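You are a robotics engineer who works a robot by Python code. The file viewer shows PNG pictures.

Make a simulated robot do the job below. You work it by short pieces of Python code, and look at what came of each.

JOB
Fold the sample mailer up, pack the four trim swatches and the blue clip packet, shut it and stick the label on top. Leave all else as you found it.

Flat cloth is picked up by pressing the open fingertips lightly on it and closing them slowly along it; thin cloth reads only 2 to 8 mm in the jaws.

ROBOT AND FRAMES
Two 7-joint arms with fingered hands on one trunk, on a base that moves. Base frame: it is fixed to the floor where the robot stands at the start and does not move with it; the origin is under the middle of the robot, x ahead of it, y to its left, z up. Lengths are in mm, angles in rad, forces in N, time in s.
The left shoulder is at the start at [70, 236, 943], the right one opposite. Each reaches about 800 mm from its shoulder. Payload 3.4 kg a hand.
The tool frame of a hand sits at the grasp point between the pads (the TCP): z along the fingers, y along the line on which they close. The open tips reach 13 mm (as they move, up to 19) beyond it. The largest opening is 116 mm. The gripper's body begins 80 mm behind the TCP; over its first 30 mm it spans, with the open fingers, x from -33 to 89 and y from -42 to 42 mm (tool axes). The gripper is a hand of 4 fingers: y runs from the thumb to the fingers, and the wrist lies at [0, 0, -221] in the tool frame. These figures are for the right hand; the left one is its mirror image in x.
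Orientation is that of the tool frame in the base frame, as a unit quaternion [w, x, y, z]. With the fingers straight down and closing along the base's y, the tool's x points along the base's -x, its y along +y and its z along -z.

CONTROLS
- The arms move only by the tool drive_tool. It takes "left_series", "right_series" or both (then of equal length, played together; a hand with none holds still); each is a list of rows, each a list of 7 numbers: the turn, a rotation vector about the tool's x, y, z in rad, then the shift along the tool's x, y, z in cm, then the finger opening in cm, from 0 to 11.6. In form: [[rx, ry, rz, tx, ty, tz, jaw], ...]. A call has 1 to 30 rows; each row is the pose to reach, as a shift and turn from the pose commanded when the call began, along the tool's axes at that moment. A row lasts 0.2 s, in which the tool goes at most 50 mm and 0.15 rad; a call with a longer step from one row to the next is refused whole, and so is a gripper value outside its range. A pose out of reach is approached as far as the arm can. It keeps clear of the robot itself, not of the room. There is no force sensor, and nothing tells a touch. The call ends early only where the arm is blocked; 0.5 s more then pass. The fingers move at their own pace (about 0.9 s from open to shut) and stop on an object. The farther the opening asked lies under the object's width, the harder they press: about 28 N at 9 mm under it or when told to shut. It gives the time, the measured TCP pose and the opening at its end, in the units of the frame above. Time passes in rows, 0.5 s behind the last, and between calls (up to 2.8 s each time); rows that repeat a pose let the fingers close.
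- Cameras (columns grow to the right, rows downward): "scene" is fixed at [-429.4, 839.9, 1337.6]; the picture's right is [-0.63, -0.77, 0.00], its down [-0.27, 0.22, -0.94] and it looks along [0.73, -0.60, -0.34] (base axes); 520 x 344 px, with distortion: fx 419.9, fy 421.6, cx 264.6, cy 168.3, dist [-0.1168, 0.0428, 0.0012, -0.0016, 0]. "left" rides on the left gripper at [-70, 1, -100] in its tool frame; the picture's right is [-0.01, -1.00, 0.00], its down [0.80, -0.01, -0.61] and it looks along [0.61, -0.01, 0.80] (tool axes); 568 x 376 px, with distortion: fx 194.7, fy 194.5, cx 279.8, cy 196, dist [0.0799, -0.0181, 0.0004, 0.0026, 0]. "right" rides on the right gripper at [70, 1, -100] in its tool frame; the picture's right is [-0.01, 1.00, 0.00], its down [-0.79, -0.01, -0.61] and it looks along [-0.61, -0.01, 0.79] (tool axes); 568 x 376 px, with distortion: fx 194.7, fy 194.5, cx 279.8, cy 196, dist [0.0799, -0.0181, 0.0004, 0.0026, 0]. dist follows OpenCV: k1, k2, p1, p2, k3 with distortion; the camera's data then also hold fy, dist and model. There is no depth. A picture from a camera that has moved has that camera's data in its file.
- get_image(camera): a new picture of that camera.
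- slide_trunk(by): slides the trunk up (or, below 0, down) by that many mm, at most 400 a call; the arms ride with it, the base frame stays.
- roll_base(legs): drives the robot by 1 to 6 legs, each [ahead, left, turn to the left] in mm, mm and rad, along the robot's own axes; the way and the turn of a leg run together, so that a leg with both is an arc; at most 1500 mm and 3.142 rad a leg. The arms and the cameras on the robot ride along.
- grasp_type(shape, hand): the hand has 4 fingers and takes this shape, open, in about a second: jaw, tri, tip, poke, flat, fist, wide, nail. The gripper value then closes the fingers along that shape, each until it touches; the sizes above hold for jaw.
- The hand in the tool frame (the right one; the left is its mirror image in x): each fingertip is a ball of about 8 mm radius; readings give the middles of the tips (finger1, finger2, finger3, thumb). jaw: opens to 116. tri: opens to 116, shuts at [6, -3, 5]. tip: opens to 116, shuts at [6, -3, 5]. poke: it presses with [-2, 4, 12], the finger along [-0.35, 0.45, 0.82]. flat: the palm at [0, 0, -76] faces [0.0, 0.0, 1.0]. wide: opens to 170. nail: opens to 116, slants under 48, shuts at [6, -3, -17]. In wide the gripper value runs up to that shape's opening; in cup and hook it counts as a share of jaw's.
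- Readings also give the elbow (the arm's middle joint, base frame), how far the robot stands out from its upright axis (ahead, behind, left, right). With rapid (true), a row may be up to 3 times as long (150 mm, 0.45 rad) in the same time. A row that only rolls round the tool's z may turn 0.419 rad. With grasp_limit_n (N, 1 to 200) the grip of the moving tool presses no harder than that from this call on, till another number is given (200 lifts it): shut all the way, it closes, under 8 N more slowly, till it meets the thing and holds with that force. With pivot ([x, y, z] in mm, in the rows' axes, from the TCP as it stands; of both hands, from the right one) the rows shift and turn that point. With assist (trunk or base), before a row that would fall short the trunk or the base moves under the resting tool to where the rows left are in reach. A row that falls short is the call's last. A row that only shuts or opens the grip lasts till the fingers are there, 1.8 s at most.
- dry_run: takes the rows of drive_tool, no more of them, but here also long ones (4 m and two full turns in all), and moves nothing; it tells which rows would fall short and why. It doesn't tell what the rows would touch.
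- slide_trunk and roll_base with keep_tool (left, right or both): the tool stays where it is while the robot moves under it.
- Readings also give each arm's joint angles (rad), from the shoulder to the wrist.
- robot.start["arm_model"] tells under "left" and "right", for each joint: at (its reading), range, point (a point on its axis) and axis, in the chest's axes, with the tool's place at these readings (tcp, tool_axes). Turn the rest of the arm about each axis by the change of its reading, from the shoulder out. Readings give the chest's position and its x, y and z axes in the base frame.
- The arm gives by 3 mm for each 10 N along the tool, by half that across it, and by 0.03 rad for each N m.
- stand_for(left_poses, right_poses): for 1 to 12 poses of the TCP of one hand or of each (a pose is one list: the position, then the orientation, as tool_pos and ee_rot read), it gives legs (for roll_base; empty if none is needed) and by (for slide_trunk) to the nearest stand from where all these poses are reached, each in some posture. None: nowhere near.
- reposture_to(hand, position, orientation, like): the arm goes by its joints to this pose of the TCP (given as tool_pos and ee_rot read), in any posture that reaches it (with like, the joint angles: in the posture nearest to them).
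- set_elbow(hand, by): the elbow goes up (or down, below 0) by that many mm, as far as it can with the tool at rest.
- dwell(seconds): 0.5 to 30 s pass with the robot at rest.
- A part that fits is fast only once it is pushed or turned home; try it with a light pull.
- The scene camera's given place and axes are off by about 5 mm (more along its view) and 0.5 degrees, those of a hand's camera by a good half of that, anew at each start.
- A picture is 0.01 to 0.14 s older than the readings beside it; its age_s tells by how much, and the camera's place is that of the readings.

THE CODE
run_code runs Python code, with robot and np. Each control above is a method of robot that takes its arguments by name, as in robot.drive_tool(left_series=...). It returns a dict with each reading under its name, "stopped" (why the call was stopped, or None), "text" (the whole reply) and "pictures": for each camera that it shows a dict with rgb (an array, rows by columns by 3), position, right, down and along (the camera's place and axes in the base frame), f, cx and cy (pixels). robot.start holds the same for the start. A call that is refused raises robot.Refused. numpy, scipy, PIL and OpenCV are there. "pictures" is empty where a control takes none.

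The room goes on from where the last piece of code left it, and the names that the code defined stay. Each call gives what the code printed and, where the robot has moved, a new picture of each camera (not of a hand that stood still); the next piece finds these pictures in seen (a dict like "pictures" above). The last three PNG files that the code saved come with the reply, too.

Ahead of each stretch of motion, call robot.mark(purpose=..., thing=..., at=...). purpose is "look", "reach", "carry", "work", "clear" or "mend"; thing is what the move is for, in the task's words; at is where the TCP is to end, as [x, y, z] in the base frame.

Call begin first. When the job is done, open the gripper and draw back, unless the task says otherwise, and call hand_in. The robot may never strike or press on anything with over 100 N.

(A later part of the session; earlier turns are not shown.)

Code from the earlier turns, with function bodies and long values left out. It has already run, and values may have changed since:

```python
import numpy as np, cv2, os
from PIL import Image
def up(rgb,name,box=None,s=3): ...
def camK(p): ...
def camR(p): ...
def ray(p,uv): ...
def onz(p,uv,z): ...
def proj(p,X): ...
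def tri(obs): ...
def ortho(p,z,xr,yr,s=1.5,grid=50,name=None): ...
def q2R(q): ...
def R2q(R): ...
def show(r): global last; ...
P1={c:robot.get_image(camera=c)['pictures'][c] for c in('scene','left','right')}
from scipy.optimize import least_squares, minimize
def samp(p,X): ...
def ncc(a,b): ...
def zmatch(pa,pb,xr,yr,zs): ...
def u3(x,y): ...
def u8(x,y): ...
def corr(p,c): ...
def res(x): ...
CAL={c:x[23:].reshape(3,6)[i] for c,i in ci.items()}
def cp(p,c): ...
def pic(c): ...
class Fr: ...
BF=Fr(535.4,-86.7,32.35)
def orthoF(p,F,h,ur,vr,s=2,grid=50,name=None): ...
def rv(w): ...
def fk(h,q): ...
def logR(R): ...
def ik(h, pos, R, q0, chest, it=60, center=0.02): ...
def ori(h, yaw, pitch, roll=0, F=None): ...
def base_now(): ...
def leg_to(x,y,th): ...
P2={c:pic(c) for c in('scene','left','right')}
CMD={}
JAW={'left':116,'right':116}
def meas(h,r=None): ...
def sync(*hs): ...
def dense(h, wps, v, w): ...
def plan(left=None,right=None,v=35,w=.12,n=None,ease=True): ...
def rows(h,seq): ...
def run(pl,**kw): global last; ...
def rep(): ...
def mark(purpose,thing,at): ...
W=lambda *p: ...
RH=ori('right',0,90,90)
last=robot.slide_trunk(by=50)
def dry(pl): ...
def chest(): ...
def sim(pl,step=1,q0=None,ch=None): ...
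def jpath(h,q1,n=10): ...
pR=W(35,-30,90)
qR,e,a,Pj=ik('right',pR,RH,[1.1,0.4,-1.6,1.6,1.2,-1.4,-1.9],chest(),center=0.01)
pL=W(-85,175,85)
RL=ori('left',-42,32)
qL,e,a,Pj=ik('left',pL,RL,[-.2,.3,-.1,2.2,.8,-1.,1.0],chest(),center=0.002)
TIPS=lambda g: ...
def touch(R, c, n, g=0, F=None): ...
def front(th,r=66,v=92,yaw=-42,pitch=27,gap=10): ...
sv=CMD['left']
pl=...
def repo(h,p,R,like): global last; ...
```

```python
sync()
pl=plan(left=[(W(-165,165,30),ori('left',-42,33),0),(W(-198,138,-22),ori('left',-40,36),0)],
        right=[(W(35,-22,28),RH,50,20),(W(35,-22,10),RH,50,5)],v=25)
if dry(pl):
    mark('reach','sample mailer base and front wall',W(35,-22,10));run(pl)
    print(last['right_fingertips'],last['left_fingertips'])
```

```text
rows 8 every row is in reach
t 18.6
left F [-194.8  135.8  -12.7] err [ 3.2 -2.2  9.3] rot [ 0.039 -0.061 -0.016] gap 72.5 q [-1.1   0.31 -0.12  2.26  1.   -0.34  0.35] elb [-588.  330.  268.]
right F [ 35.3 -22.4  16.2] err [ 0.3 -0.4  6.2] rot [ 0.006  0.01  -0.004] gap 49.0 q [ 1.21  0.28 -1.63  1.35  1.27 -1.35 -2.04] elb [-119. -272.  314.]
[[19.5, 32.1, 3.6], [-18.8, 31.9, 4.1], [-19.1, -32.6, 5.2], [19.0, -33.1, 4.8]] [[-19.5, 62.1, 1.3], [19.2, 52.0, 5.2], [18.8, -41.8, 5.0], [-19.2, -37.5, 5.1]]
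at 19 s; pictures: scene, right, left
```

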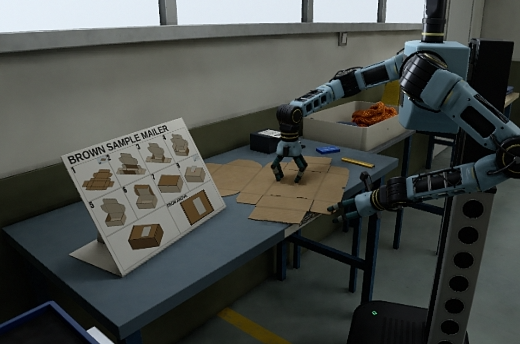

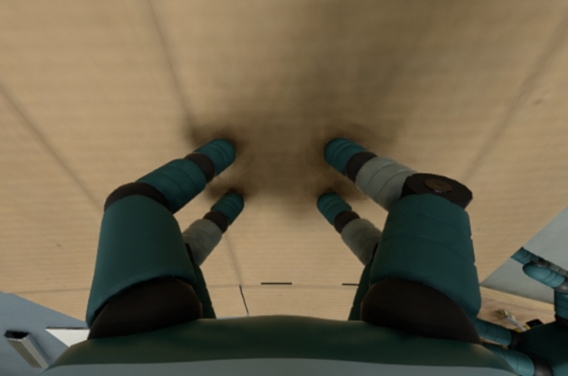

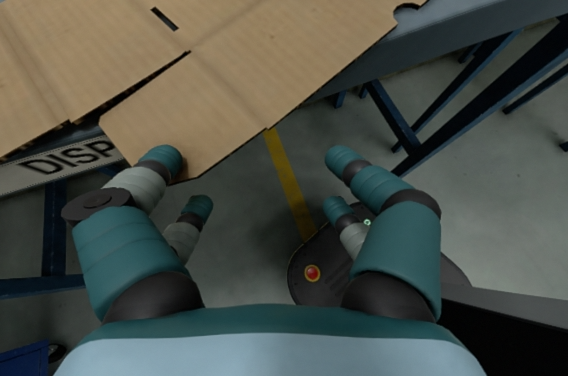

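```python
P3={c:pic(c) for c in('scene','left','right')}
up(P3['left']['rgb'],'l.png',(0,0,460,260),3.3);up(P3['scene']['rgb'],'s.png',(220,130,400,250),8)
def tips(h):
    p,R=meas(h);return BF.l(np.array(last[h+'_fingertips'])@R.T+p).round(1)
print(tips('left'),tips('right'))
```

```text
[[-145.7  173.8    6.8]
 [-165.   180.4  -27.8]
 [-226.3  109.6  -33.8]
 [-208.4   96.9   -2.5]] [[  3.1 -41.7  12.8]
 [  3.5  -3.4  12.5]
 [ 67.9  -3.4  10.8]
 [ 68.3 -41.5  11. ]]
at 21 s; pictures: l.png, s.png
```

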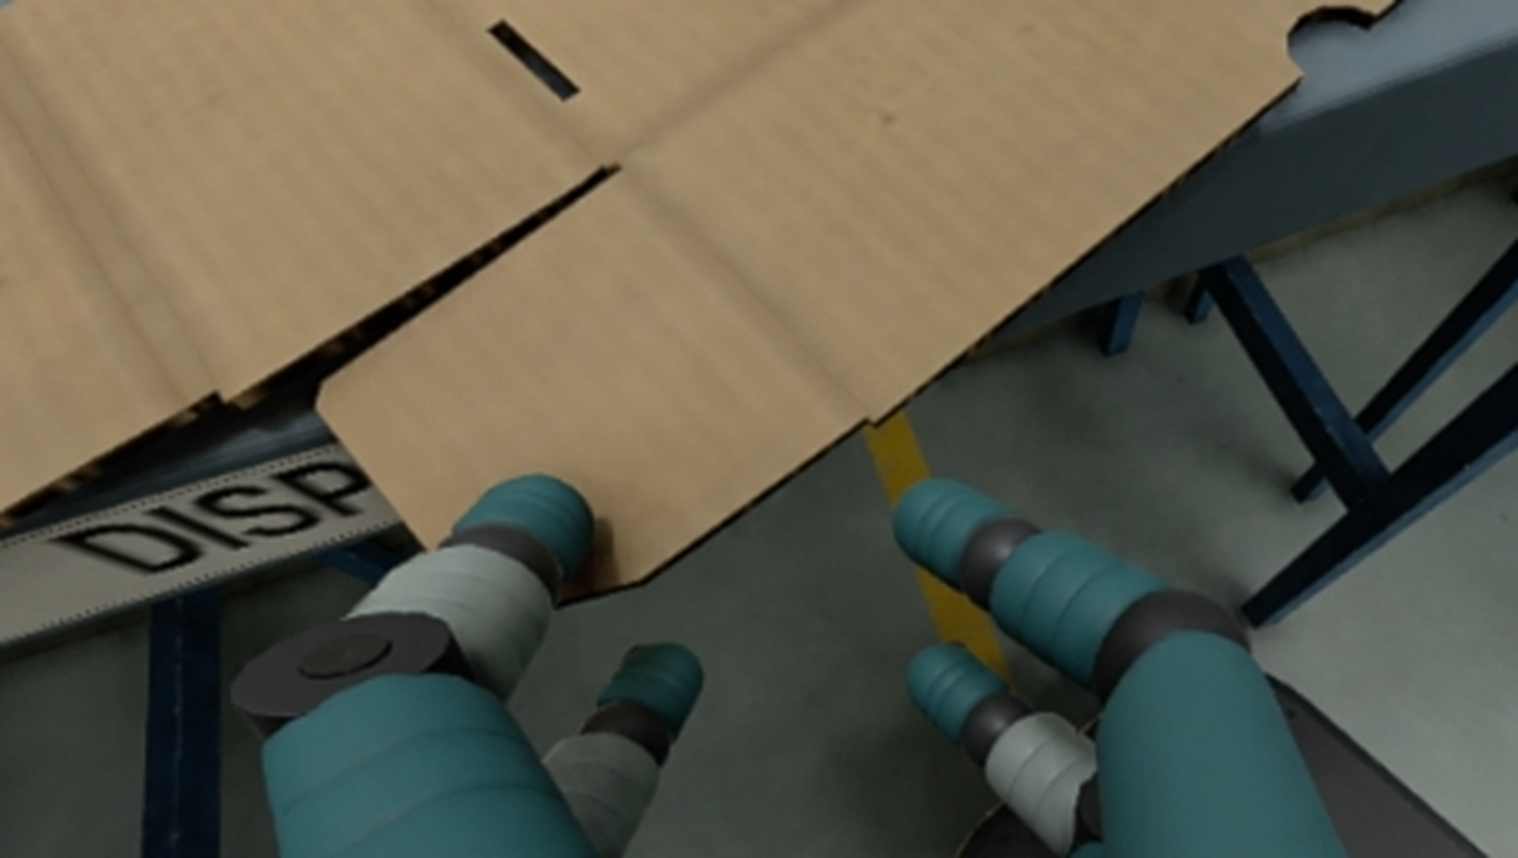

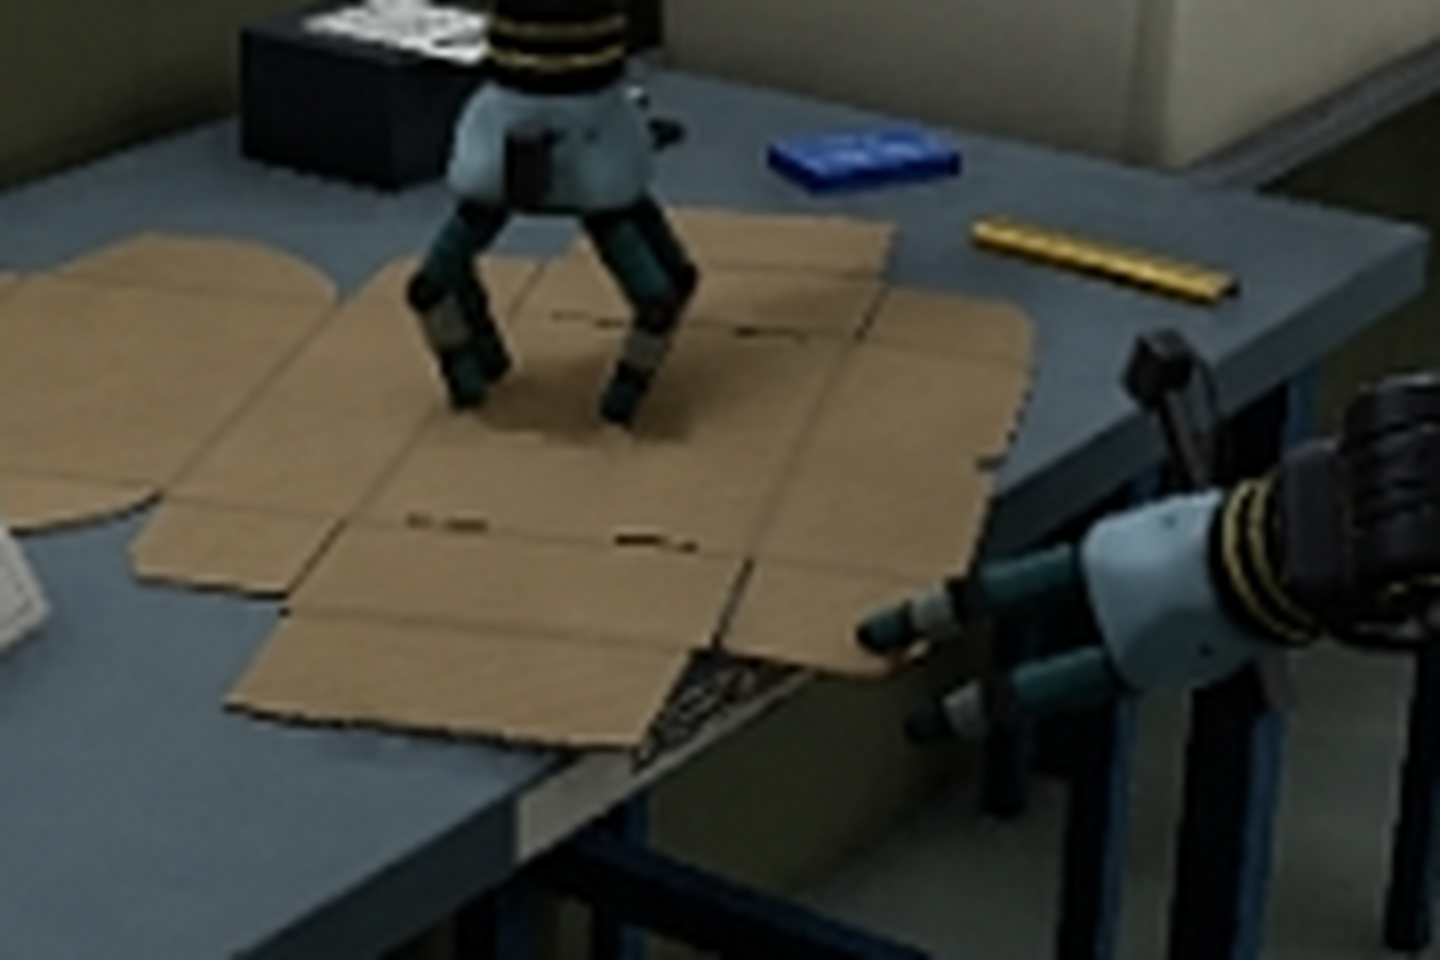

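```python
p,R=CMD['left'];print(BF.l(p+R@np.array([-19.5,62,1.3])))
mark('mend','sample mailer ear under the left fingertip',p+[0,0,6])
run(plan(left=[(p+[0,0,6],R,110)],n=4));print(tips('left'),tips('right'),last['left_fingertips'])
```

```text
[-148.56124462  177.45121054   -6.98828944]
t 23.6
left F [-199.7  135.6  -10.6] err [-1.7 -2.4  5.4] rot [ 0.029 -0.035 -0.001] gap 110.2 q [-1.12  0.28 -0.1   2.28  0.98 -0.37  0.38] elb [-594.  326.  271.]
right F [ 34.6 -22.6  15.5] err [-0.4 -0.6  5.5] rot [ 0.001  0.007 -0.002] gap 50.3 q [ 1.21  0.28 -1.63  1.34  1.27 -1.35 -2.04] elb [-119. -272.  314.]
[[-145.9  180.5    6.5]
 [-164.2  188.4  -25.4]
 [-244.7   92.3  -31.7]
 [-228.9   77.8   -0.7]] [[ -0.2 -41.   10.7]
 [  1.7  -3.7  11.2]
 [ 67.2  -3.6  10.1]
 [ 67.6 -41.7  10.5]] [[-18.5, 69.7, 1.9], [18.3, 62.5, 4.7], [18.7, -63.0, 5.3], [-19.0, -62.5, 4.7]]
at 24 s; pictures: scene, left
```

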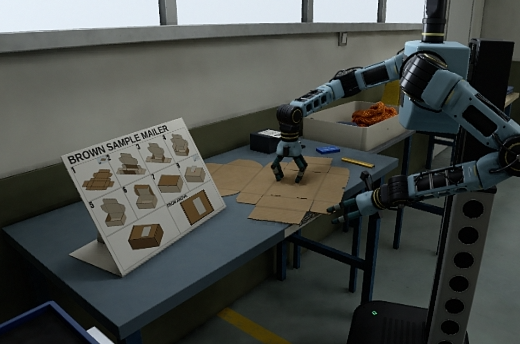

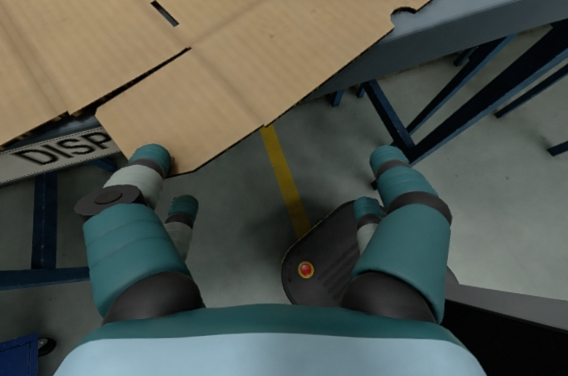

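```python
mark('reach','sample mailer lid edge',W(70,-110,130))
run(plan(right=[(W(35,-22,30),RH,50,7),(W(40,-35,70),RH,50,14),(W(70,-110,130),RH,116,30)]));print(tips('left'))
P4={c:pic(c) for c in('scene','left','right')}
up(P4['scene']['rgb'],'s.png',(190,120,400,250),7)
```

```text
t 27.2
left F [-197.1  137.5  -15.2] err [ 0.9 -0.5  0.8] rot [ 0.012 -0.009  0.007] gap 110.3 q [-1.12  0.29 -0.1   2.27  1.   -0.39  0.39] elb [-594.  324.  269.]
right F [  70.5 -111.5  128.4] err [ 0.5 -1.5 -1.6] rot [ 0.     0.    -0.002] gap 115.3 q [ 1.39  0.55 -1.51  1.52  1.42 -1.53 -2.18] elb [-128. -343.  369.]
[[-145.3  176.1   -2.2]
 [-162.5  190.3  -31.8]
 [-242.3   93.5  -34.4]
 [-225.6   79.7   -3.6]]
at 27 s; pictures: scene, right, left, s.png
```

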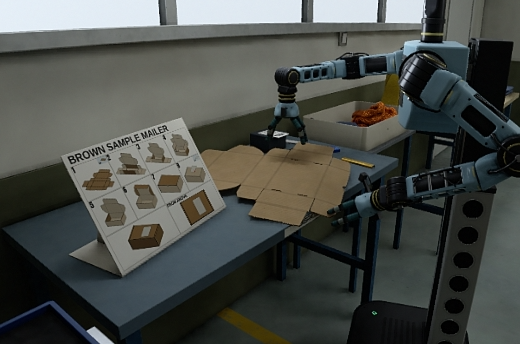

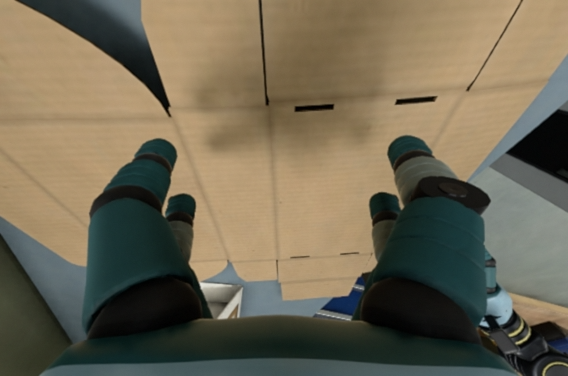

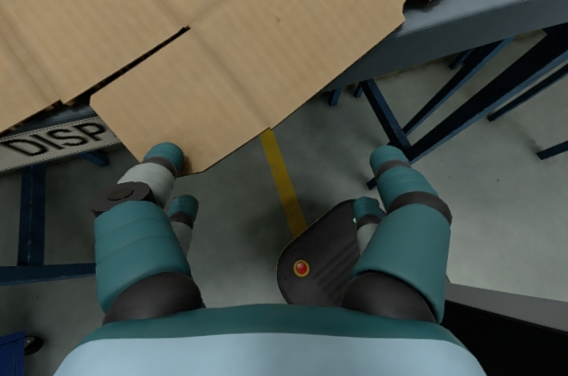

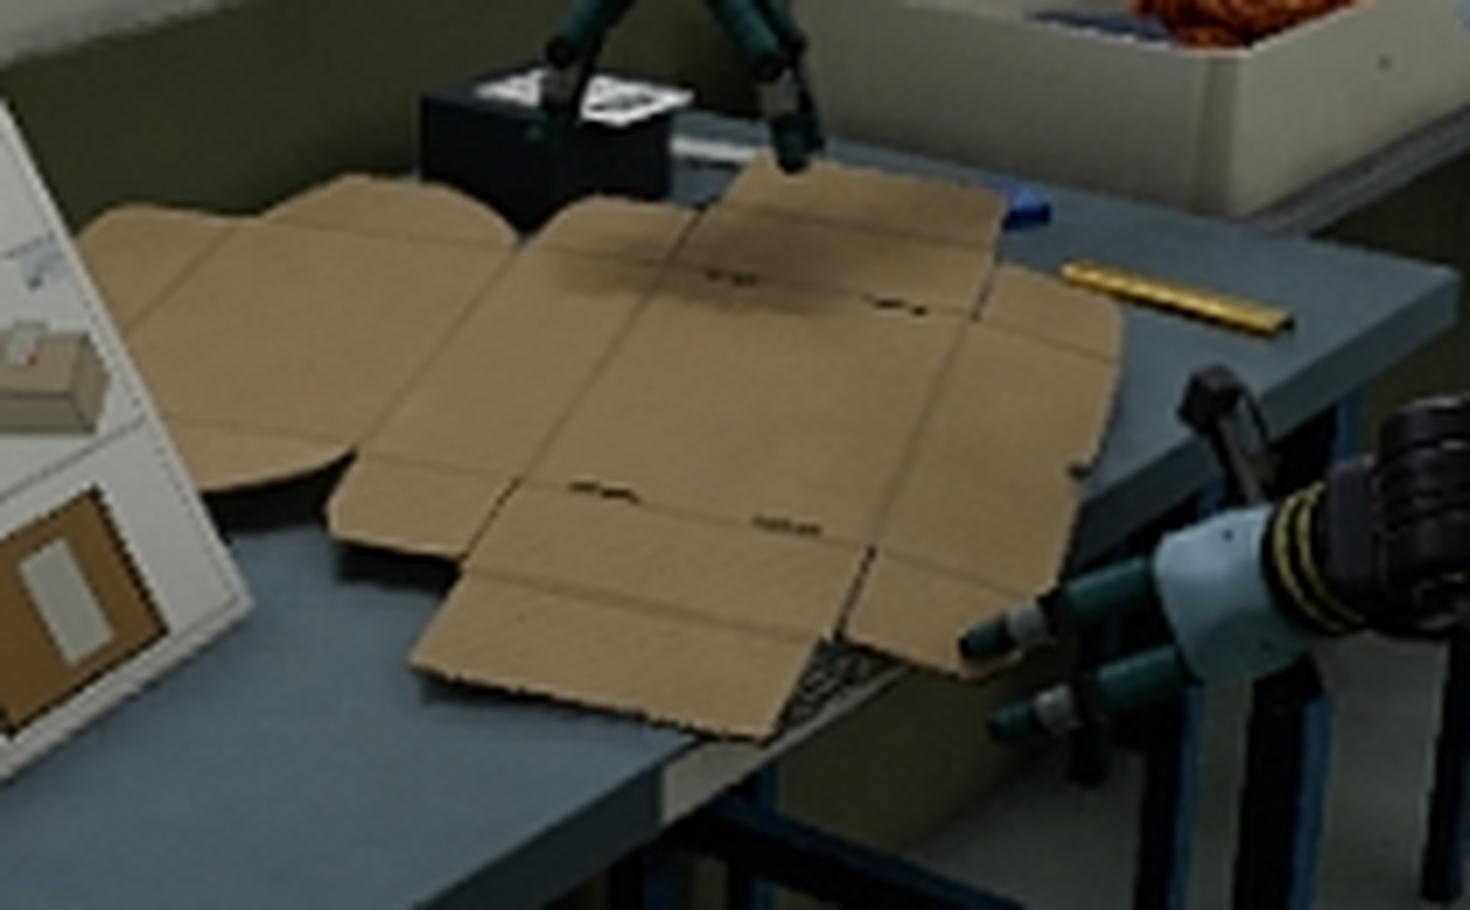

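```python
def mir(P): return [(u,-v) for u,v in P]
earF=[(-84,127),(-84,201),(-88,205),(-146,205),(-158,180),(-161,127)];earB=[(-u,v) for u,v in earF]
dust=[(165,119),(167,135),(178,156),(196,172),(220,185),(245,189),(293,187),(317,122),(324,119)]
PAN={'base':(None,None,None,[(-82,-131),(-82,131),(82,131),(82,-131)]),
'front':('base',(-82,0),(0,1),[(-82,-127),(-82,127),(-163,127),(-163,10),(-153,0),(-163,-10),(-163,-127)]),
'back':('base',(82,0),(0,-1),[(82,-127),(82,127),(164,127),(164,-127)]),
'lid':('back',(164,0),(0,-1),[(164,-119),(164,119),(324,119),(324,-119)]),
'tuck':('lid',(324,0),(0,-1),[(324,-115),(324,115),(388,115),(399,110),(403,100),(403,-100),(399,-110),(388,-115)])}
for S,sg in(('L',1),('R',-1)):
    m=(lambda P:P) if sg>0 else mir
    PAN['eF'+S]=('front',(0,127*sg),(sg,0),m(earF));PAN['eB'+S]=('back',(0,127*sg),(sg,0),m(earB))
    PAN['dust'+S]=('lid',(0,119*sg),(sg,0),m(dust))
    PAN['side'+S]=('base',(0,131*sg),(sg,0),m([(-83,131),(-83,214),(83,214),(83,131)]))
    PAN['top'+S]=('side'+S,(0,214*sg),(sg,0),m([(-79,214),(-79,221),(79,221),(79,214)]))
    PAN['in'+S]=('top'+S,(0,221*sg),(sg,0),m([(-79,221),(-76,302),(-59,302),(-57,305),(-29,305),(-27,302),(27,302),(29,305),(57,305),(59,302),(76,302),(79,221)]))
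BOX={k:0. for k in PAN if k!='base'};BOX.update(x=0.,y=0.,z=2.3,rx=0.,ry=0.,rz=0.)
def boxT(B):
    T={};R=rv(np.radians([0,0,B['rz']]))@rv(np.radians([B['rx'],B['ry'],0]));T['base']=(R,np.array([B['x'],B['y'],B['z']]))
    for k,(par,pt,ax,poly) in PAN.items():
        if par is None: continue
        Rp,tp=T[par];Rl=rv(np.array([*ax,0.])*np.radians(B[k]));c=np.array([*pt,-1.3]);T[k]=(Rp@Rl,Rp@(c-Rl@c)+tp)
    return T
def bp(B,k,u,v,w=0,T=None):
    R,t=(T or boxT(B))[k];return R@np.array([u,v,w],float)+t
def overlay(p,B,name,box=None,s=3,extra=None,only=None):
    im=Image.fromarray(p['rgb']);box=box or(0,0,im.width,im.height);im=np.array(im.crop(box).resize((int((box[2]-box[0])*s),int((box[3]-box[1])*s)),Image.LANCZOS))
    T=boxT(B) if B else None;ov=im.copy()
    def dr(X,col):
        uv=proj(p,BF.w(X));ok=uv[:,0]>-5000;uv=((uv-box[:2]+.5)*s-.5)
        for i in range(len(X)-1):
            if ok[i] and ok[i+1]: cv2.line(ov,tuple((uv[i]*16).round().astype(int)),tuple((uv[i+1]*16).round().astype(int)),col,1,cv2.LINE_AA,4)
    if B:
      for k,(par,pt,ax,poly) in PAN.items():
        if only and k not in only: continue
        X=np.array([bp(B,k,*q,T=T) for q in poly+poly[:1]]);X=np.concatenate([np.linspace(a,b,6) for a,b in zip(X,X[1:])]);dr(X,(0,255,0) if k[0] not in 'ed' else (255,0,255))
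    for X in extra or []: dr(np.array(X),(255,0,0))
    Image.fromarray(cv2.addWeighted(im,.35,ov,.65,0)).save(name)
def fit(B,free,obs,prior={}):
    # obs: (picture,(panel,u,v),pixel)
    def rs(x):
        b=dict(B);b.update(zip(free,x));T=boxT(b)
        r=[proj(p,BF.w(bp(b,*k,T=T)))[0]-uv for p,k,uv in obs]
        return np.r_[np.ravel(r),[(b[k]-B[k])/prior.get(k,60) for k in free]]
    s=least_squares(rs,[B[k] for k in free],loss='soft_l1');b=dict(B);b.update(zip(free,map(float,s.x)))
    print({k:round(b[k],1) for k in free},'res',np.abs(s.fun[:2*len(obs)]).reshape(-1,2).max(1).round(1));return b
def px(box,s): return lambda x,y:(box[0]+(x+.5)/s-.5,box[1]+(y+.5)/s-.5)
u7=px((190,120),7);S=P4['scene'];Rr=P4['right'];Ll=P4['left']
obs=[(S,('base',-83,129),u7(872,548)),(S,('base',84,129),u7(520,478)),(S,('base',-83,-129),u7(975,318)),(S,('base',84,-129),u7(665,265)),(S,('inL',76,302),u7(408,660)),(S,('inL',-76,302),u7(770,740)),(S,('inR',76,-302),u7(762,155)),(S,('inR',-76,-302),u7(1008,198)),
(S,('dustR',293,-187),u7(345,175)),(S,('lid',324,-119),u7(245,220)),(S,('lid',164,-121),u7(515,243)),(S,('lid',164,121),u7(356,450)),(S,('tuck',399,-110),u7(112,207)),
(Rr,('base',84,-129),(267,105)),(Rr,('base',-83,-129),(467,91)),(Rr,('lid',164,-121),(170,115)),(Rr,('base',84,129),(277,259)),(Rr,('inL',76,302),(282,300)),(Ll,('base',-83,129),(188,27)),(Ll,('front',-163,127),(272,130))]
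B4=fit(BOX,['x','y','z','rx','ry','rz','front','back','lid','tuck','sideL','sideR','dustR'],obs,dict(tuck=3,dustR=3))
overlay(S,B4,'s.png',(190,120,400,250),7);overlay(Rr,B4,'r.png',s=2.5)
for k in[('dustR',210,-180),('lid',210,-119),('lid',164,-119),('eBR',146,-205),('inR',76,-302),('tuck',403,-100),('base',0,0)]: print(k,bp(B4,*k).round(0))
```

```text
{'x': -4.2, 'y': -9.3, 'z': 28.0, 'rx': -5.8, 'ry': -4.7, 'rz': 0.5, 'front': -13.6, 'back': -3.2, 'lid': -1.0, 'tuck': 0.7, 'sideL': 2.4, 'sideR': -2.8, 'dustR': 0.3} res [0.1 0.4 1.1 1.3 0.4 0.5 0.5 0.9 0.4 0.5 0.8 0.7 0.6 0.6 0.3 3.3 1.  0.2
 1.1 0.3]
('dustR', 210, -180) [ 206. -187.   56.]
('lid', 210, -119) [ 206. -126.   49.]
('lid', 164, -119) [ 160. -126.   49.]
('eBR', 146, -205) [ 142. -212.   57.]
('inR', 76, -302) [  73. -310.   57.]
('tuck', 403, -100) [ 399. -106.   50.]
('base', 0, 0) [-4. -9. 28.]
at 27 s; pictures: s.png, r.png
```

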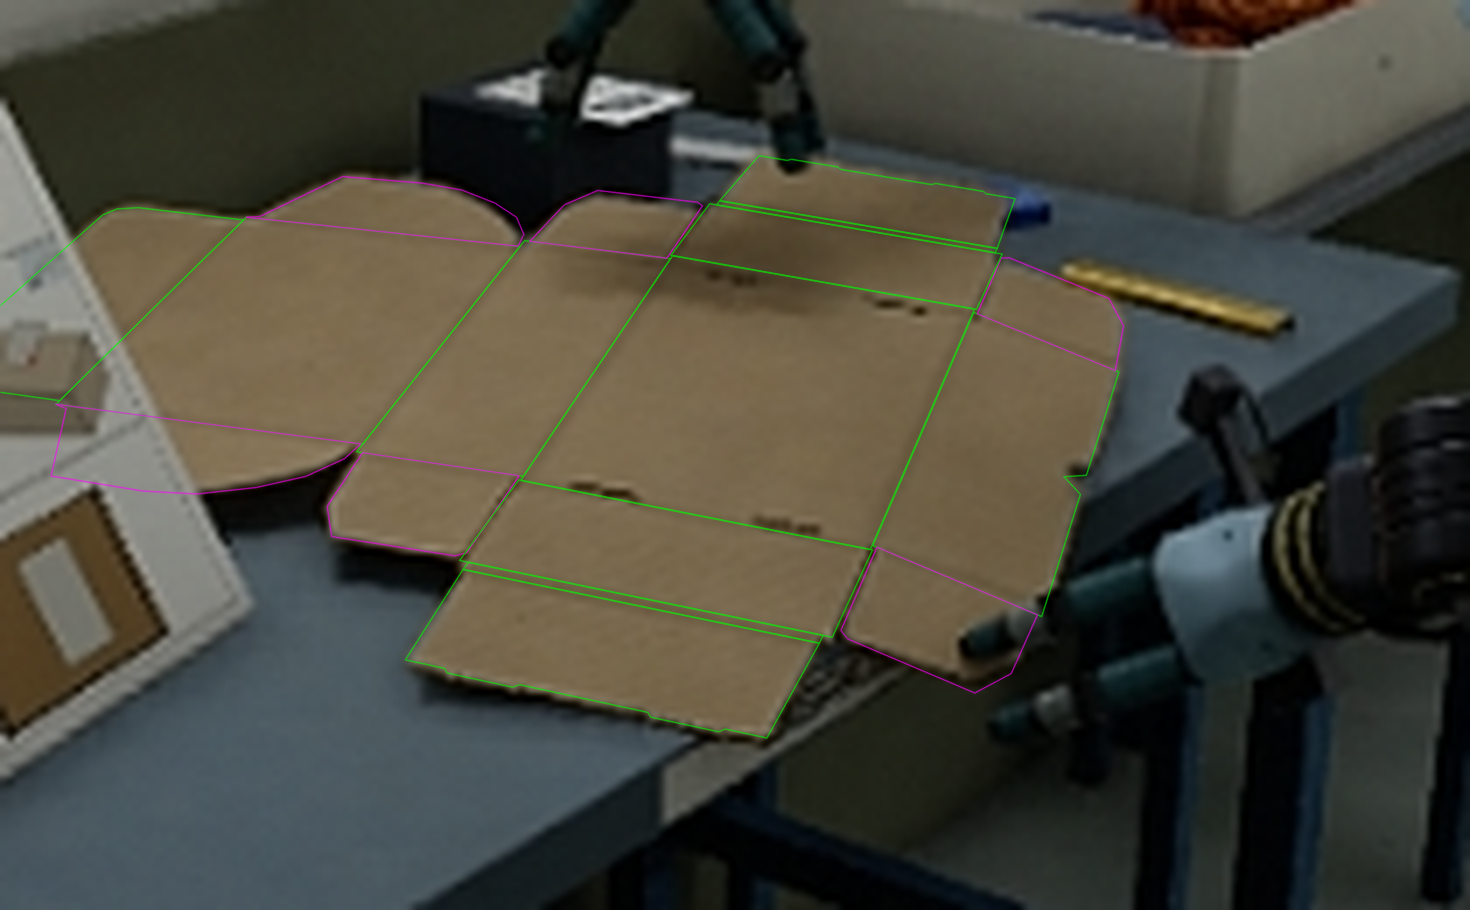

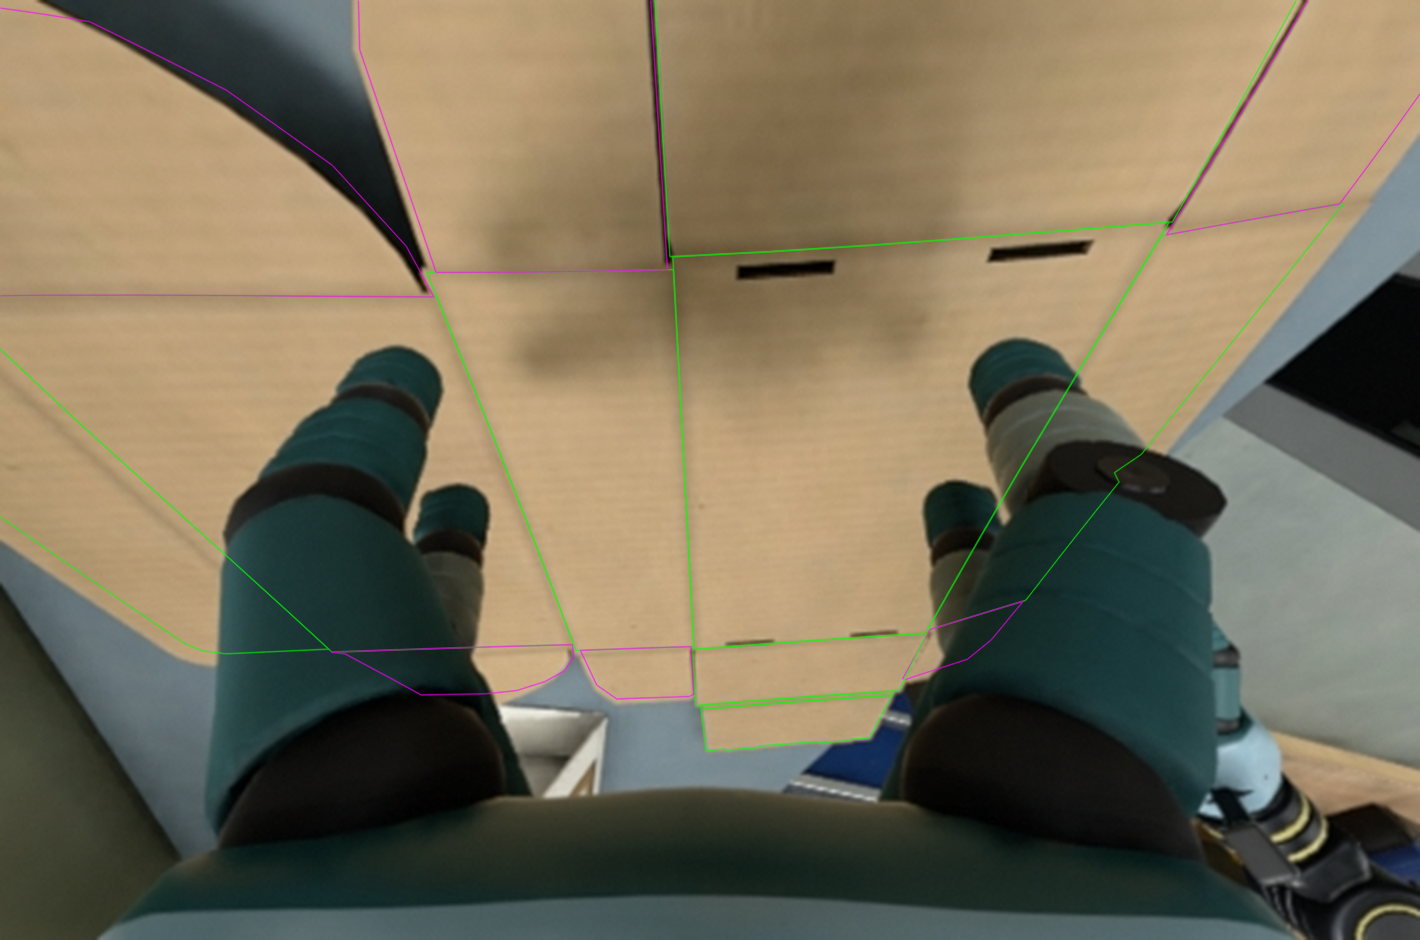

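```python
up(P3['right']['rgb'],'a.png',(60,110,510,350),3.3)
up(P2['right']['rgb'],'b.png',(220,60,340,240),7)
up(P1['right']['rgb'],'c.png',(230,120,350,290),7)
```

```text
at 27 s; pictures: a.png, b.png, c.png
```

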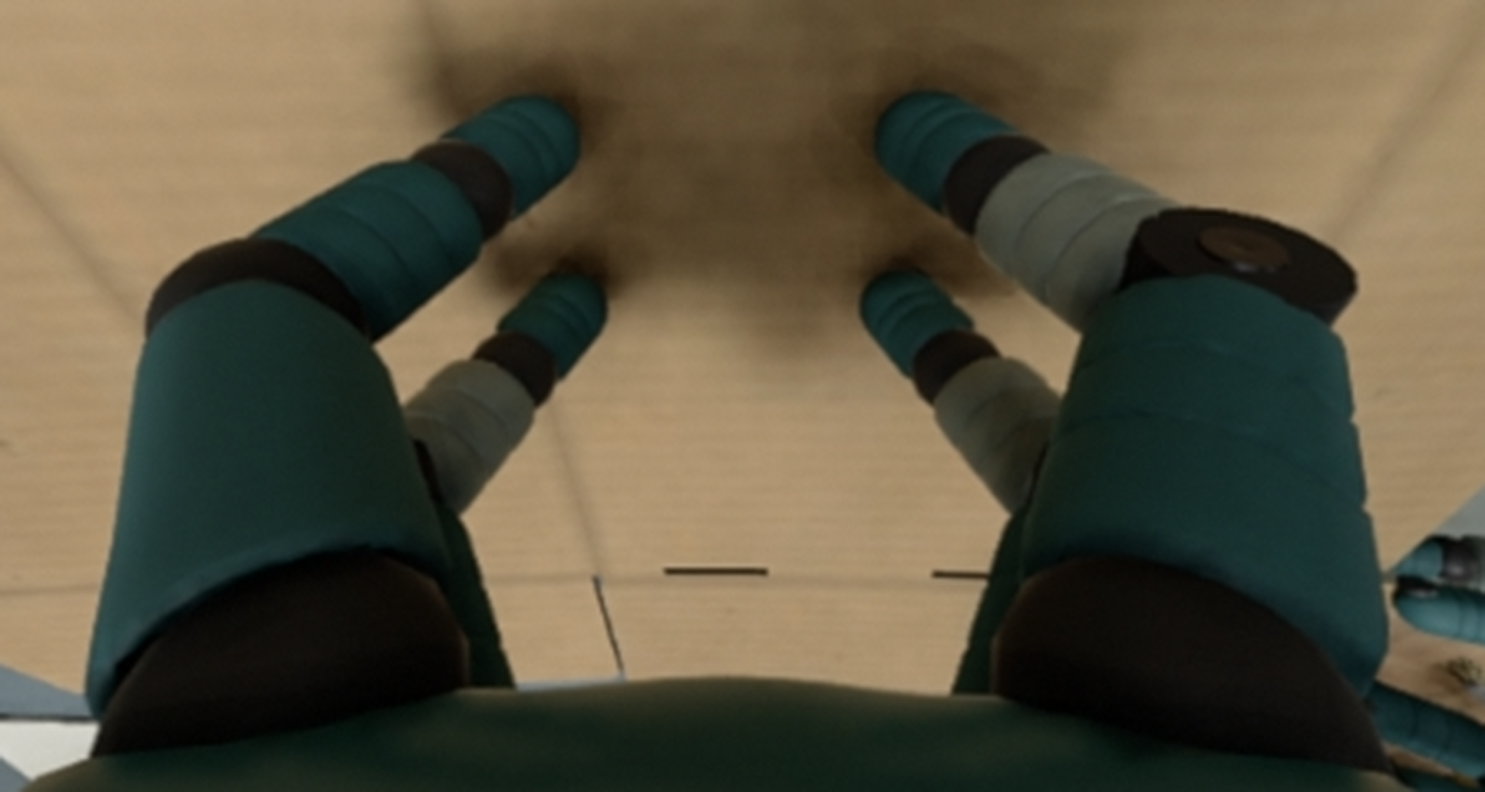

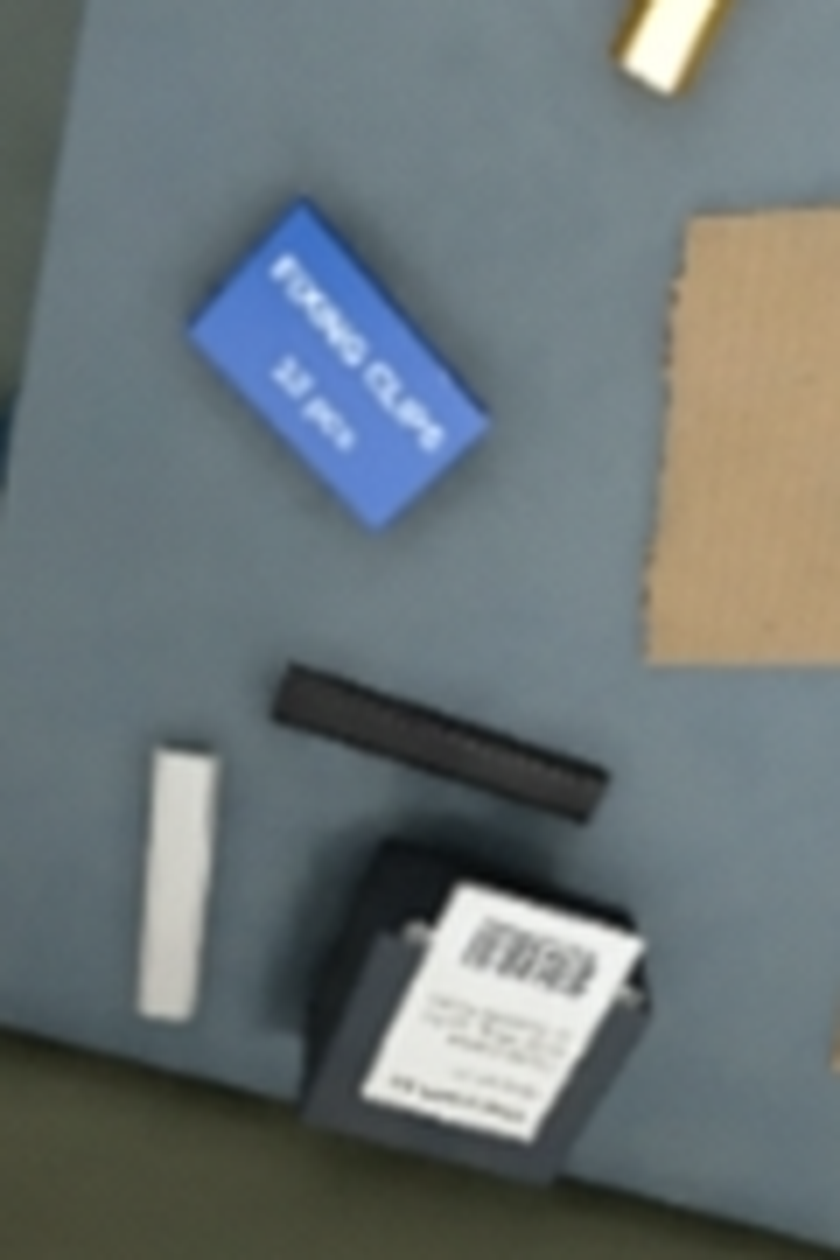

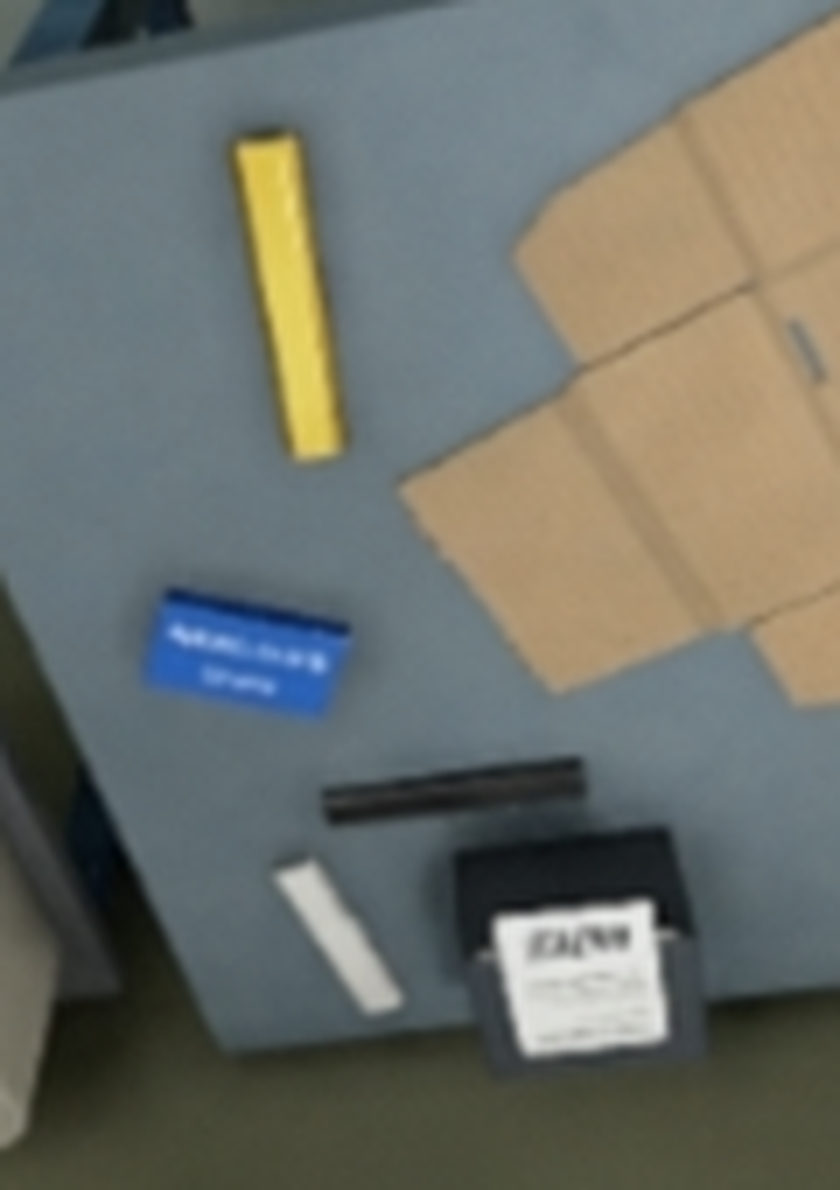

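```python
A_=P2['right'];B_=cp(P1['right'],'right');S_=cp(P1['scene'],'scene');ua=px((220,60),7);ub=px((230,120),7)
def T2(n,a,b,s=None):
    X,e=tri([(A_,ua(*a)),(B_,ub(*b))]+([(S_,u8(*s))] if s else []));print(n,X,e,'F',BF.l(X).round(0));return X
LAB=[T2('lab near R',(458,882),(493,912),(792,147)),T2('lab near L',(645,938),(653,900),(710,184)),T2('lab far R',(360,1098),(523,1058),(625,114)),T2('lab far L',(532,1143),(668,1043),(542,146))]
T2('disp top near R',(378,935),(470,958));T2('disp top near L',(653,1008),(697,935),(632,185));T2('disp top far R',(300,1125),(493,1078));T2('disp top far L',(550,1187),(708,1058),(482,152))
T2('disp bot near R',(383,840),(455,852),(766,262));T2('disp bot near L',(630,910),(668,826),(633,310))
for n,a,b in[('pk1',(298,203),(165,600)),('pk2',(490,425),(350,635)),('pk3',(378,535),(322,718)),('pk4',(187,330),(143,686)),('blk R',(281,693),(325,810)),('blk L',(598,797),(585,783)),('wh near',(186,752),(293,865)),('wh far',(165,1020),(385,1010)),('gold far',(645,80),(318,458))]: T2(n,a,b)
# finger joints
p,R=np.array([0,0,0.]),np.eye(3)
camT=dict(P3['right']);camT.update(position=np.array([70,1,-100.]),right=np.array([-.008,1,0]),down=np.array([-.794,-.007,-.608]),along=np.array([-.608,-.006,.794]));camT=corr(camT,CAL['right'])
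uu=px((60,110),3.3)
def onx(uv,x): d=ray(camT,uv)[0];return (camT['position']+d*(x-camT['position'][0])/d[0]).round(1)
for n,uv,x in[('tip',(535,140),19),('dist',(455,195),19),('knuck',(262,335),19),('base',(280,740),19),('tipR',(922,135),19),('distR',(1003,190),19),('knR',(1238,248),30),('far tip',(572,305),-19),('far dist',(510,372),-19),('far tipR',(895,305),-19),('far distR',(958,370),-19)]: print(n,onx(uu(*uv),x))
```

```text
lab near R [ 847.4 -335.3  871.3] [1.4, 2.7, 3.0] F [ 131. -377.   69.]
lab near L [ 831.2 -259.6  871.4] [1.2, 2.1, 1.5] F [ 157. -304.   69.]
lab far R [ 963.4 -313.4  873.5] [0.6, 1.4, 0.9] F [ 240. -421.   72.]
lab far L [ 944.8 -237.8  874.3] [1.2, 2.5, 3.6] F [ 265. -347.   72.]
disp top near R [ 891.9 -345.3  862.1] [1.6, 1.6] F [ 163. -409.   60.]
disp top near L [ 861.2 -233.3  868.8] [1.5, 1.9, 0.5] F [ 197. -298.   67.]
disp top far R [ 993.2 -327.1  869.6] [0.8, 0.8] F [ 258. -448.   68.]
disp top far L [ 966.  -213.2  870.6] [1.7, 1.7, 3.4] F [ 296. -337.   69.]
disp bot near R [ 885.9 -349.   798.9] [1.1, 0.8, 1.4] F [ 156. -409.   -3.]
disp bot near L [ 861.7 -234.6  799.9] [1.2, 1.2, 0.0] F [ 197. -300.   -2.]
pk1 [ 692.5 -492.3  807.8] [1.2, 1.2] F [ -84. -427.    6.]
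pk2 [ 716.6 -404.9  806.4] [0.5, 0.5] F [ -17. -366.    4.]
pk3 [ 768.6 -419.5  810.5] [0.4, 0.4] F [  19. -406.    8.]
pk4 [ 741.9 -506.7  814.3] [1.0, 1.0] F [ -50. -465.   12.]
blk R [ 846.2 -419.7  803. ] [0.0, 0.0] F [  84. -448.    1.]
blk L [ 817.7 -284.8  808.7] [1.6, 1.6] F [ 132. -318.    7.]
wh near [ 890.3 -439.6  803.6] [1.0, 1.0] F [ 111. -488.    2.]
wh far [1024.3 -387.5  806.2] [0.4, 0.4] F [ 252. -516.    4.]
gold far [ 611.5 -418.4  808.6] [1.5, 1.5] F [-113. -321.    7.]
tip [ 19.  -33.3   9.1]
dist [ 19.  -41.  -10.4]
knuck [ 19.  -51.8 -42.3]
base [ 19.  -27.7 -81.7]
tipR [19.  35.7  9.6]
distR [ 19.   43.2 -10.3]
knR [ 30.   53.  -42.1]
far tip [-19.  -32.8   8.7]
far dist [-19.  -40.6 -11.2]
far tipR [-19.   36.3   8.1]
far distR [-19.   44.1 -11.1]
at 27 s; pictures: none, as the robot has not moved
```

```python
def finger(yt,zt=5):
    b=np.array([28.,-85]);t=np.array([yt,zt],float);d=np.linalg.norm(t-b);L1,L2=48,52.5;a=(L1*L1-L2*L2+d*d)/(2*d);hh=np.sqrt(max(L1*L1-a*a,0));e=(t-b)/d
    k=b+e*a+np.array([e[1],-e[0]])*hh
    return [(t,8,'tip'),(t+(k-t)*.19,8,'dis'),(t+(k-t)*.38,9,'dis'),(t+(k-t)*.58,10,'mid'),(t+(k-t)*.78,10,'mid'),(k,12.5,'knu'),(k+(b-k)*.33,13,'pro'),(k+(b-k)*.66,13,'pro'),(b,13,'pro')]
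def spheres(h,g):
    S=[];sx=1 if h=='right' else -1
    for x in(19,-19):
        for sy in(1,-1):
            for (y,z),r,n in finger(g/2+8): S.append((x*sx,y*sy,z,r,n+('c' if x>0 else 'b')+('+' if sy>0 else '-')))
    for x in(-14,14):
        for y in(-23,0,23):
            for z in(-96,-112): S.append((x,y,z,19,'palm'))
    S+=[(0,0,-135,36,'flange'),(0,0,-160,38,'flange'),(0,0,-190,45,'wrist'),(0,0,-221,52,'wrist'),(70*sx,0,-100,20,'cam'),(50*sx,0,-118,12,'cam')]
    return np.array([s[:3] for s in S],float),np.array([s[3] for s in S],float),[s[4] for s in S]
def poly_dist(C,poly):
    P=np.array(poly,float);Q=np.roll(P,-1,0);E=Q-P;X=C[:,None,:2]-P[None]
    t=np.clip((X*E).sum(2)/(E*E).sum(1),0,1);d=np.linalg.norm(X-t[...,None]*E,axis=2).min(1)
    y=C[:,1:2];ins=(((P[:,1]>y)!=(Q[:,1]>y))&(C[:,:1]<E[:,0]*(y-P[:,1])/(E[:,1]+1e-12)+P[:,0])).sum(1)%2==1
    return np.where(ins,0,d)
TZ=-0.3
TABLE=[BF.l([*q,802])[:2] for q in[(222,660),(470,-603),(1065,-487),(817,777)]]
OBST={'table':(TABLE,-40,TZ),'disp':([(197,-299),(158,-409),(258,-448),(297,-337)],0,72),'label':([(131,-377),(157,-304),(265,-347),(240,-421)],67,73),
'packet':([(-84,-427),(-17,-366),(19,-406),(-50,-465)],0,14),'black':([(75,-445),(95,-452),(142,-321),(122,-314)],0,10),'gold':([(-108,-310),(-118,-332),(-246,-272),(-236,-250)],0,10)}
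def clear(h,p,R,g,B,n=4,skip=()):
    C,r,nm=spheres(h,g);C=BF.l(C@R.T+p);out=[]
    if B:
        for k,(Rk,tk) in boxT(B).items():
            if k in skip: continue
            c=(C-tk)@Rk;d=np.hypot(poly_dist(c,PAN[k][3]),np.maximum(np.abs(c[:,2]+1.3)-1.3,0))-r;i=d.argmin();out.append((round(d[i]),k,nm[i]))
    for k,(poly,z0,z1) in OBST.items():
        if k in skip: continue
        d=np.hypot(poly_dist(C,poly),np.maximum(np.maximum(z0-C[:,2],C[:,2]-z1),0))-r;i=d.argmin();out.append((round(d[i]),k,nm[i]))
    return sorted(out)[:n]
def hh(a,b):
    Ca,ra,na=spheres('left',a[2]);Cb,rb,nb=spheres('right',b[2]);D=np.linalg.norm((Ca@a[1].T+a[0])[:,None]-(Cb@b[1].T+b[0])[None],axis=2)-ra[:,None]-rb[None];i,j=np.unravel_index(D.argmin(),D.shape);return round(D.min()),na[i],nb[j]
def chk(pl,B,step=1,n=3,skip=()):
    for h,s in pl.items():
        for i,(p,R,g) in enumerate(s):
            if i%step==0 or i==len(s)-1:
                o='left' if h=='right' else 'right';ot=pl[o][i] if o in pl else(*CMD[o],JAW[o])
                print(h[0],i,BF.l(p).round(0),clear(h,p,R,g,B(i) if callable(B) else B,n,skip),'hands',hh((p,R,g),ot)[0] if h=='left' else hh(ot,(p,R,g))[0])
def at(R,tool_pt,c): return (BF.w(c)-R@np.array(tool_pt,float),R)
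R1=ori('right',68,28,88);R2=ori('right',68,12,88);print(R2.T@[0,0,1])
lo=(0,66,5)
wp=[(W(110,-170,175),ori('right',20,75,125+0)),]
wp=[(W(90,-140,165),ori('right',68,85,-100)),(W(130,-180,175),ori('right',68,55,-10)),(W(170,-205,165),ori('right',68,38,60)),at(R1,lo,(196,-218,55)),at(R1,lo,(198,-212,24)),at(ori('right',68,18,88),lo,(206,-175,22)),at(R2,lo,(212,-140,30))]
pl=plan(right=wp,v=25,w=.14);chk(pl,B4);dry(pl)
```

```text
[ 0.03413686 -0.97755174 -0.20791169]
r 0 [  70. -111.  132.] [(69, 'eBR', 'tipc-'), (70, 'back', 'tipc-'), (73, 'dustR', 'tipc-')] hands 299
r 1 [  71. -113.  135.] [(71, 'eBR', 'tipc-'), (74, 'back', 'tipc-'), (77, 'dustR', 'tipc-')] hands 301
r 2 [  72. -115.  139.] [(74, 'eBR', 'tipc-'), (77, 'back', 'tipb-'), (79, 'dustR', 'tipb-')] hands 304
r 3 [  73. -117.  142.] [(76, 'eBR', 'tipc-'), (79, 'back', 'tipb-'), (81, 'dustR', 'tipb-')] hands 309
r 4 [  75. -119.  146.] [(78, 'eBR', 'tipc-'), (83, 'back', 'tipb-'), (84, 'dustR', 'tipb-')] hands 313
r 5 [  76. -121.  149.] [(80, 'eBR', 'tipc-'), (87, 'back', 'tipb-'), (88, 'dustR', 'tipb-')] hands 315
r 6 [  78. -124.  152.] [(81, 'eBR', 'tipc-'), (88, 'sideR', 'tipc-'), (92, 'back', 'tipb-')] hands 318
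r 7 [  79. -126.  154.] [(83, 'eBR', 'tipc-'), (88, 'sideR', 'tipc-'), (92, 'topR', 'tipc-')] hands 323
r 8 [  81. -129.  157.] [(85, 'eBR', 'tipc-'), (89, 'sideR', 'tipc-'), (92, 'topR', 'tipc-')] hands 330
r 9 [  83. -131.  159.] [(87, 'eBR', 'tipc-'), (90, 'sideR', 'tipc-'), (92, 'topR', 'tipc-')] hands 337
r 10 [  85. -134.  161.] [(89, 'eBR', 'tipc-'), (92, 'sideR', 'tipc-'), (93, 'topR', 'tipc-')] hands 344
r 11 [  87. -137.  163.] [(90, 'eBR', 'tipb-'), (94, 'sideR', 'tipc-'), (95, 'topR', 'tipc-')] hands 351
r 12 [  89. -139.  165.] [(91, 'eBR', 'tipb-'), (96, 'sideR', 'tipc-'), (97, 'topR', 'tipc-')] hands 360
r 13 [  92. -142.  166.] [(89, 'eBR', 'tipb-'), (94, 'sideR', 'tipb-'), (95, 'inR', 'tipb-')] hands 370
r 14 [  94. -145.  167.] [(88, 'eBR', 'tipb-'), (91, 'sideR', 'tipb-'), (92, 'topR', 'tipb-')] hands 382
r 15 [  97. -148.  168.] [(86, 'eBR', 'tipb-'), (90, 'sideR', 'tipb-'), (90, 'topR', 'tipb-')] hands 395
r 16 [ 100. -152.  170.] [(86, 'eBR', 'tipb-'), (89, 'inR', 'tipb-'), (89, 'sideR', 'tipb-')] hands 396
r 17 [ 103. -156.  171.] [(85, 'eBR', 'tipb-'), (88, 'sideR', 'tipb-'), (89, 'inR', 'tipb-')] hands 393
r 18 [ 107. -159.  172.] [(86, 'eBR', 'tipb-'), (88, 'sideR', 'tipb-'), (89, 'topR', 'tipb-')] hands 390
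r 19 [ 110. -163.  173.] [(86, 'eBR', 'tipb-'), (89, 'sideR', 'tipb-'), (90, 'topR', 'tipb-')] hands 389
r 20 [ 114. -167.  173.] [(87, 'eBR', 'tipb-'), (90, 'sideR', 'tipb-'), (91, 'topR', 'tipb-')] hands 388
r 21 [ 118. -170.  174.] [(89, 'eBR', 'tipb-'), (91, 'sideR', 'tipb-'), (93, 'topR', 'tipb-')] hands 389
r 22 [ 122. -174.  175.] [(90, 'eBR', 'tipb-'), (92, 'sideR', 'tipb-'), (96, 'topR', 'tipb-')] hands 390
r 23 [ 126. -177.  175.] [(92, 'eBR', 'tipb-'), (94, 'sideR', 'tipb-'), (99, 'topR', 'tipb-')] hands 393
r 24 [ 130. -180.  175.] [(94, 'eBR', 'tipb-'), (96, 'sideR', 'tipb-'), (103, 'topR', 'tipb-')] hands 398
r 25 [ 134. -183.  175.] [(99, 'eBR', 'tipb-'), (101, 'dustR', 'tipb+'), (101, 'sideR', 'tipb-')] hands 405
r 26 [ 138. -185.  175.] [(97, 'dustR', 'tipb+'), (101, 'eBR', 'tipb+'), (104, 'disp', 'tipb+')] hands 407
r 27 [ 143. -188.  174.] [(93, 'dustR', 'tipb+'), (94, 'disp', 'tipb+'), (95, 'eBR', 'tipb+')] hands 411
r 28 [ 147. -191.  173.] [(86, 'disp', 'tipb+'), (89, 'eBR', 'tipb+'), (90, 'dustR', 'tipb+')] hands 417
r 29 [ 151. -193.  172.] [(78, 'disp', 'tipb+'), (83, 'eBR', 'tipb+'), (85, 'label', 'tipb+')] hands 423
r 30 [ 156. -196.  171.] [(72, 'disp', 'tipb+'), (78, 'eBR', 'tipb+'), (78, 'label', 'tipb+')] hands 431
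r 31 [ 160. -199.  169.] [(67, 'disp', 'tipb+'), (71, 'label', 'disb+'), (72, 'eBR', 'tipb+')] hands 441
r 32 [ 165. -202.  167.] [(64, 'disp', 'tipb+'), (65, 'label', 'disb+'), (66, 'eBR', 'tipb+')] hands 451
r 33 [ 170. -205.  165.] [(60, 'label', 'disb+'), (61, 'eBR', 'tipb+'), (62, 'disp', 'tipb+')] hands 462
r 34 [ 178. -205.  159.] [(52, 'eBR', 'tipb+'), (55, 'label', 'midb+'), (58, 'disp', 'disc+')] hands 474
r 35 [ 189. -202.  146.] [(40, 'eBR', 'tipb+'), (47, 'disp', 'midc+'), (48, 'label', 'knub+')] hands 482
r 36 [ 199. -197.  129.] [(30, 'eBR', 'tipb+'), (33, 'disp', 'knuc+'), (35, 'dustR', 'tipc+')] hands 488
r 37 [ 204. -191.  110.] [(24, 'dustR', 'tipc+'), (24, 'eBR', 'disb+'), (26, 'disp', 'knuc+')] hands 485
r 38 [ 206. -187.   85.] [(16, 'table', 'tipb+'), (20, 'disp', 'proc+'), (25, 'eBR', 'midb+')] hands 478
r 39 [ 209. -166.   86.] [(14, 'table', 'tipb+'), (15, 'eBR', 'prob+'), (17, 'dustR', 'disc+')] hands 470
r 40 [ 212. -143.   91.] [(2, 'dustR', 'midc+'), (7, 'eBR', 'prob+'), (17, 'table', 'tipb+')] hands 453
r 41 [ 213. -131.   96.] [(-8, 'dustR', 'knuc+'), (5, 'eBR', 'prob+'), (11, 'lid', 'tipb+')] hands 445
rows 42 right hand would fall short: row 17, 18, 19, 20, 21, 22, 23, 24, 25, 26, 27, 28, 29, 30 (row 17: joint 7 at its end (1 is at the shoulder); short by 4.0 mm and 2.251 rad; another posture of the arm reaches the last pose; with assist the robot looks for a place from which the rows are in reach)
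at 27 s; pictures: scene
```

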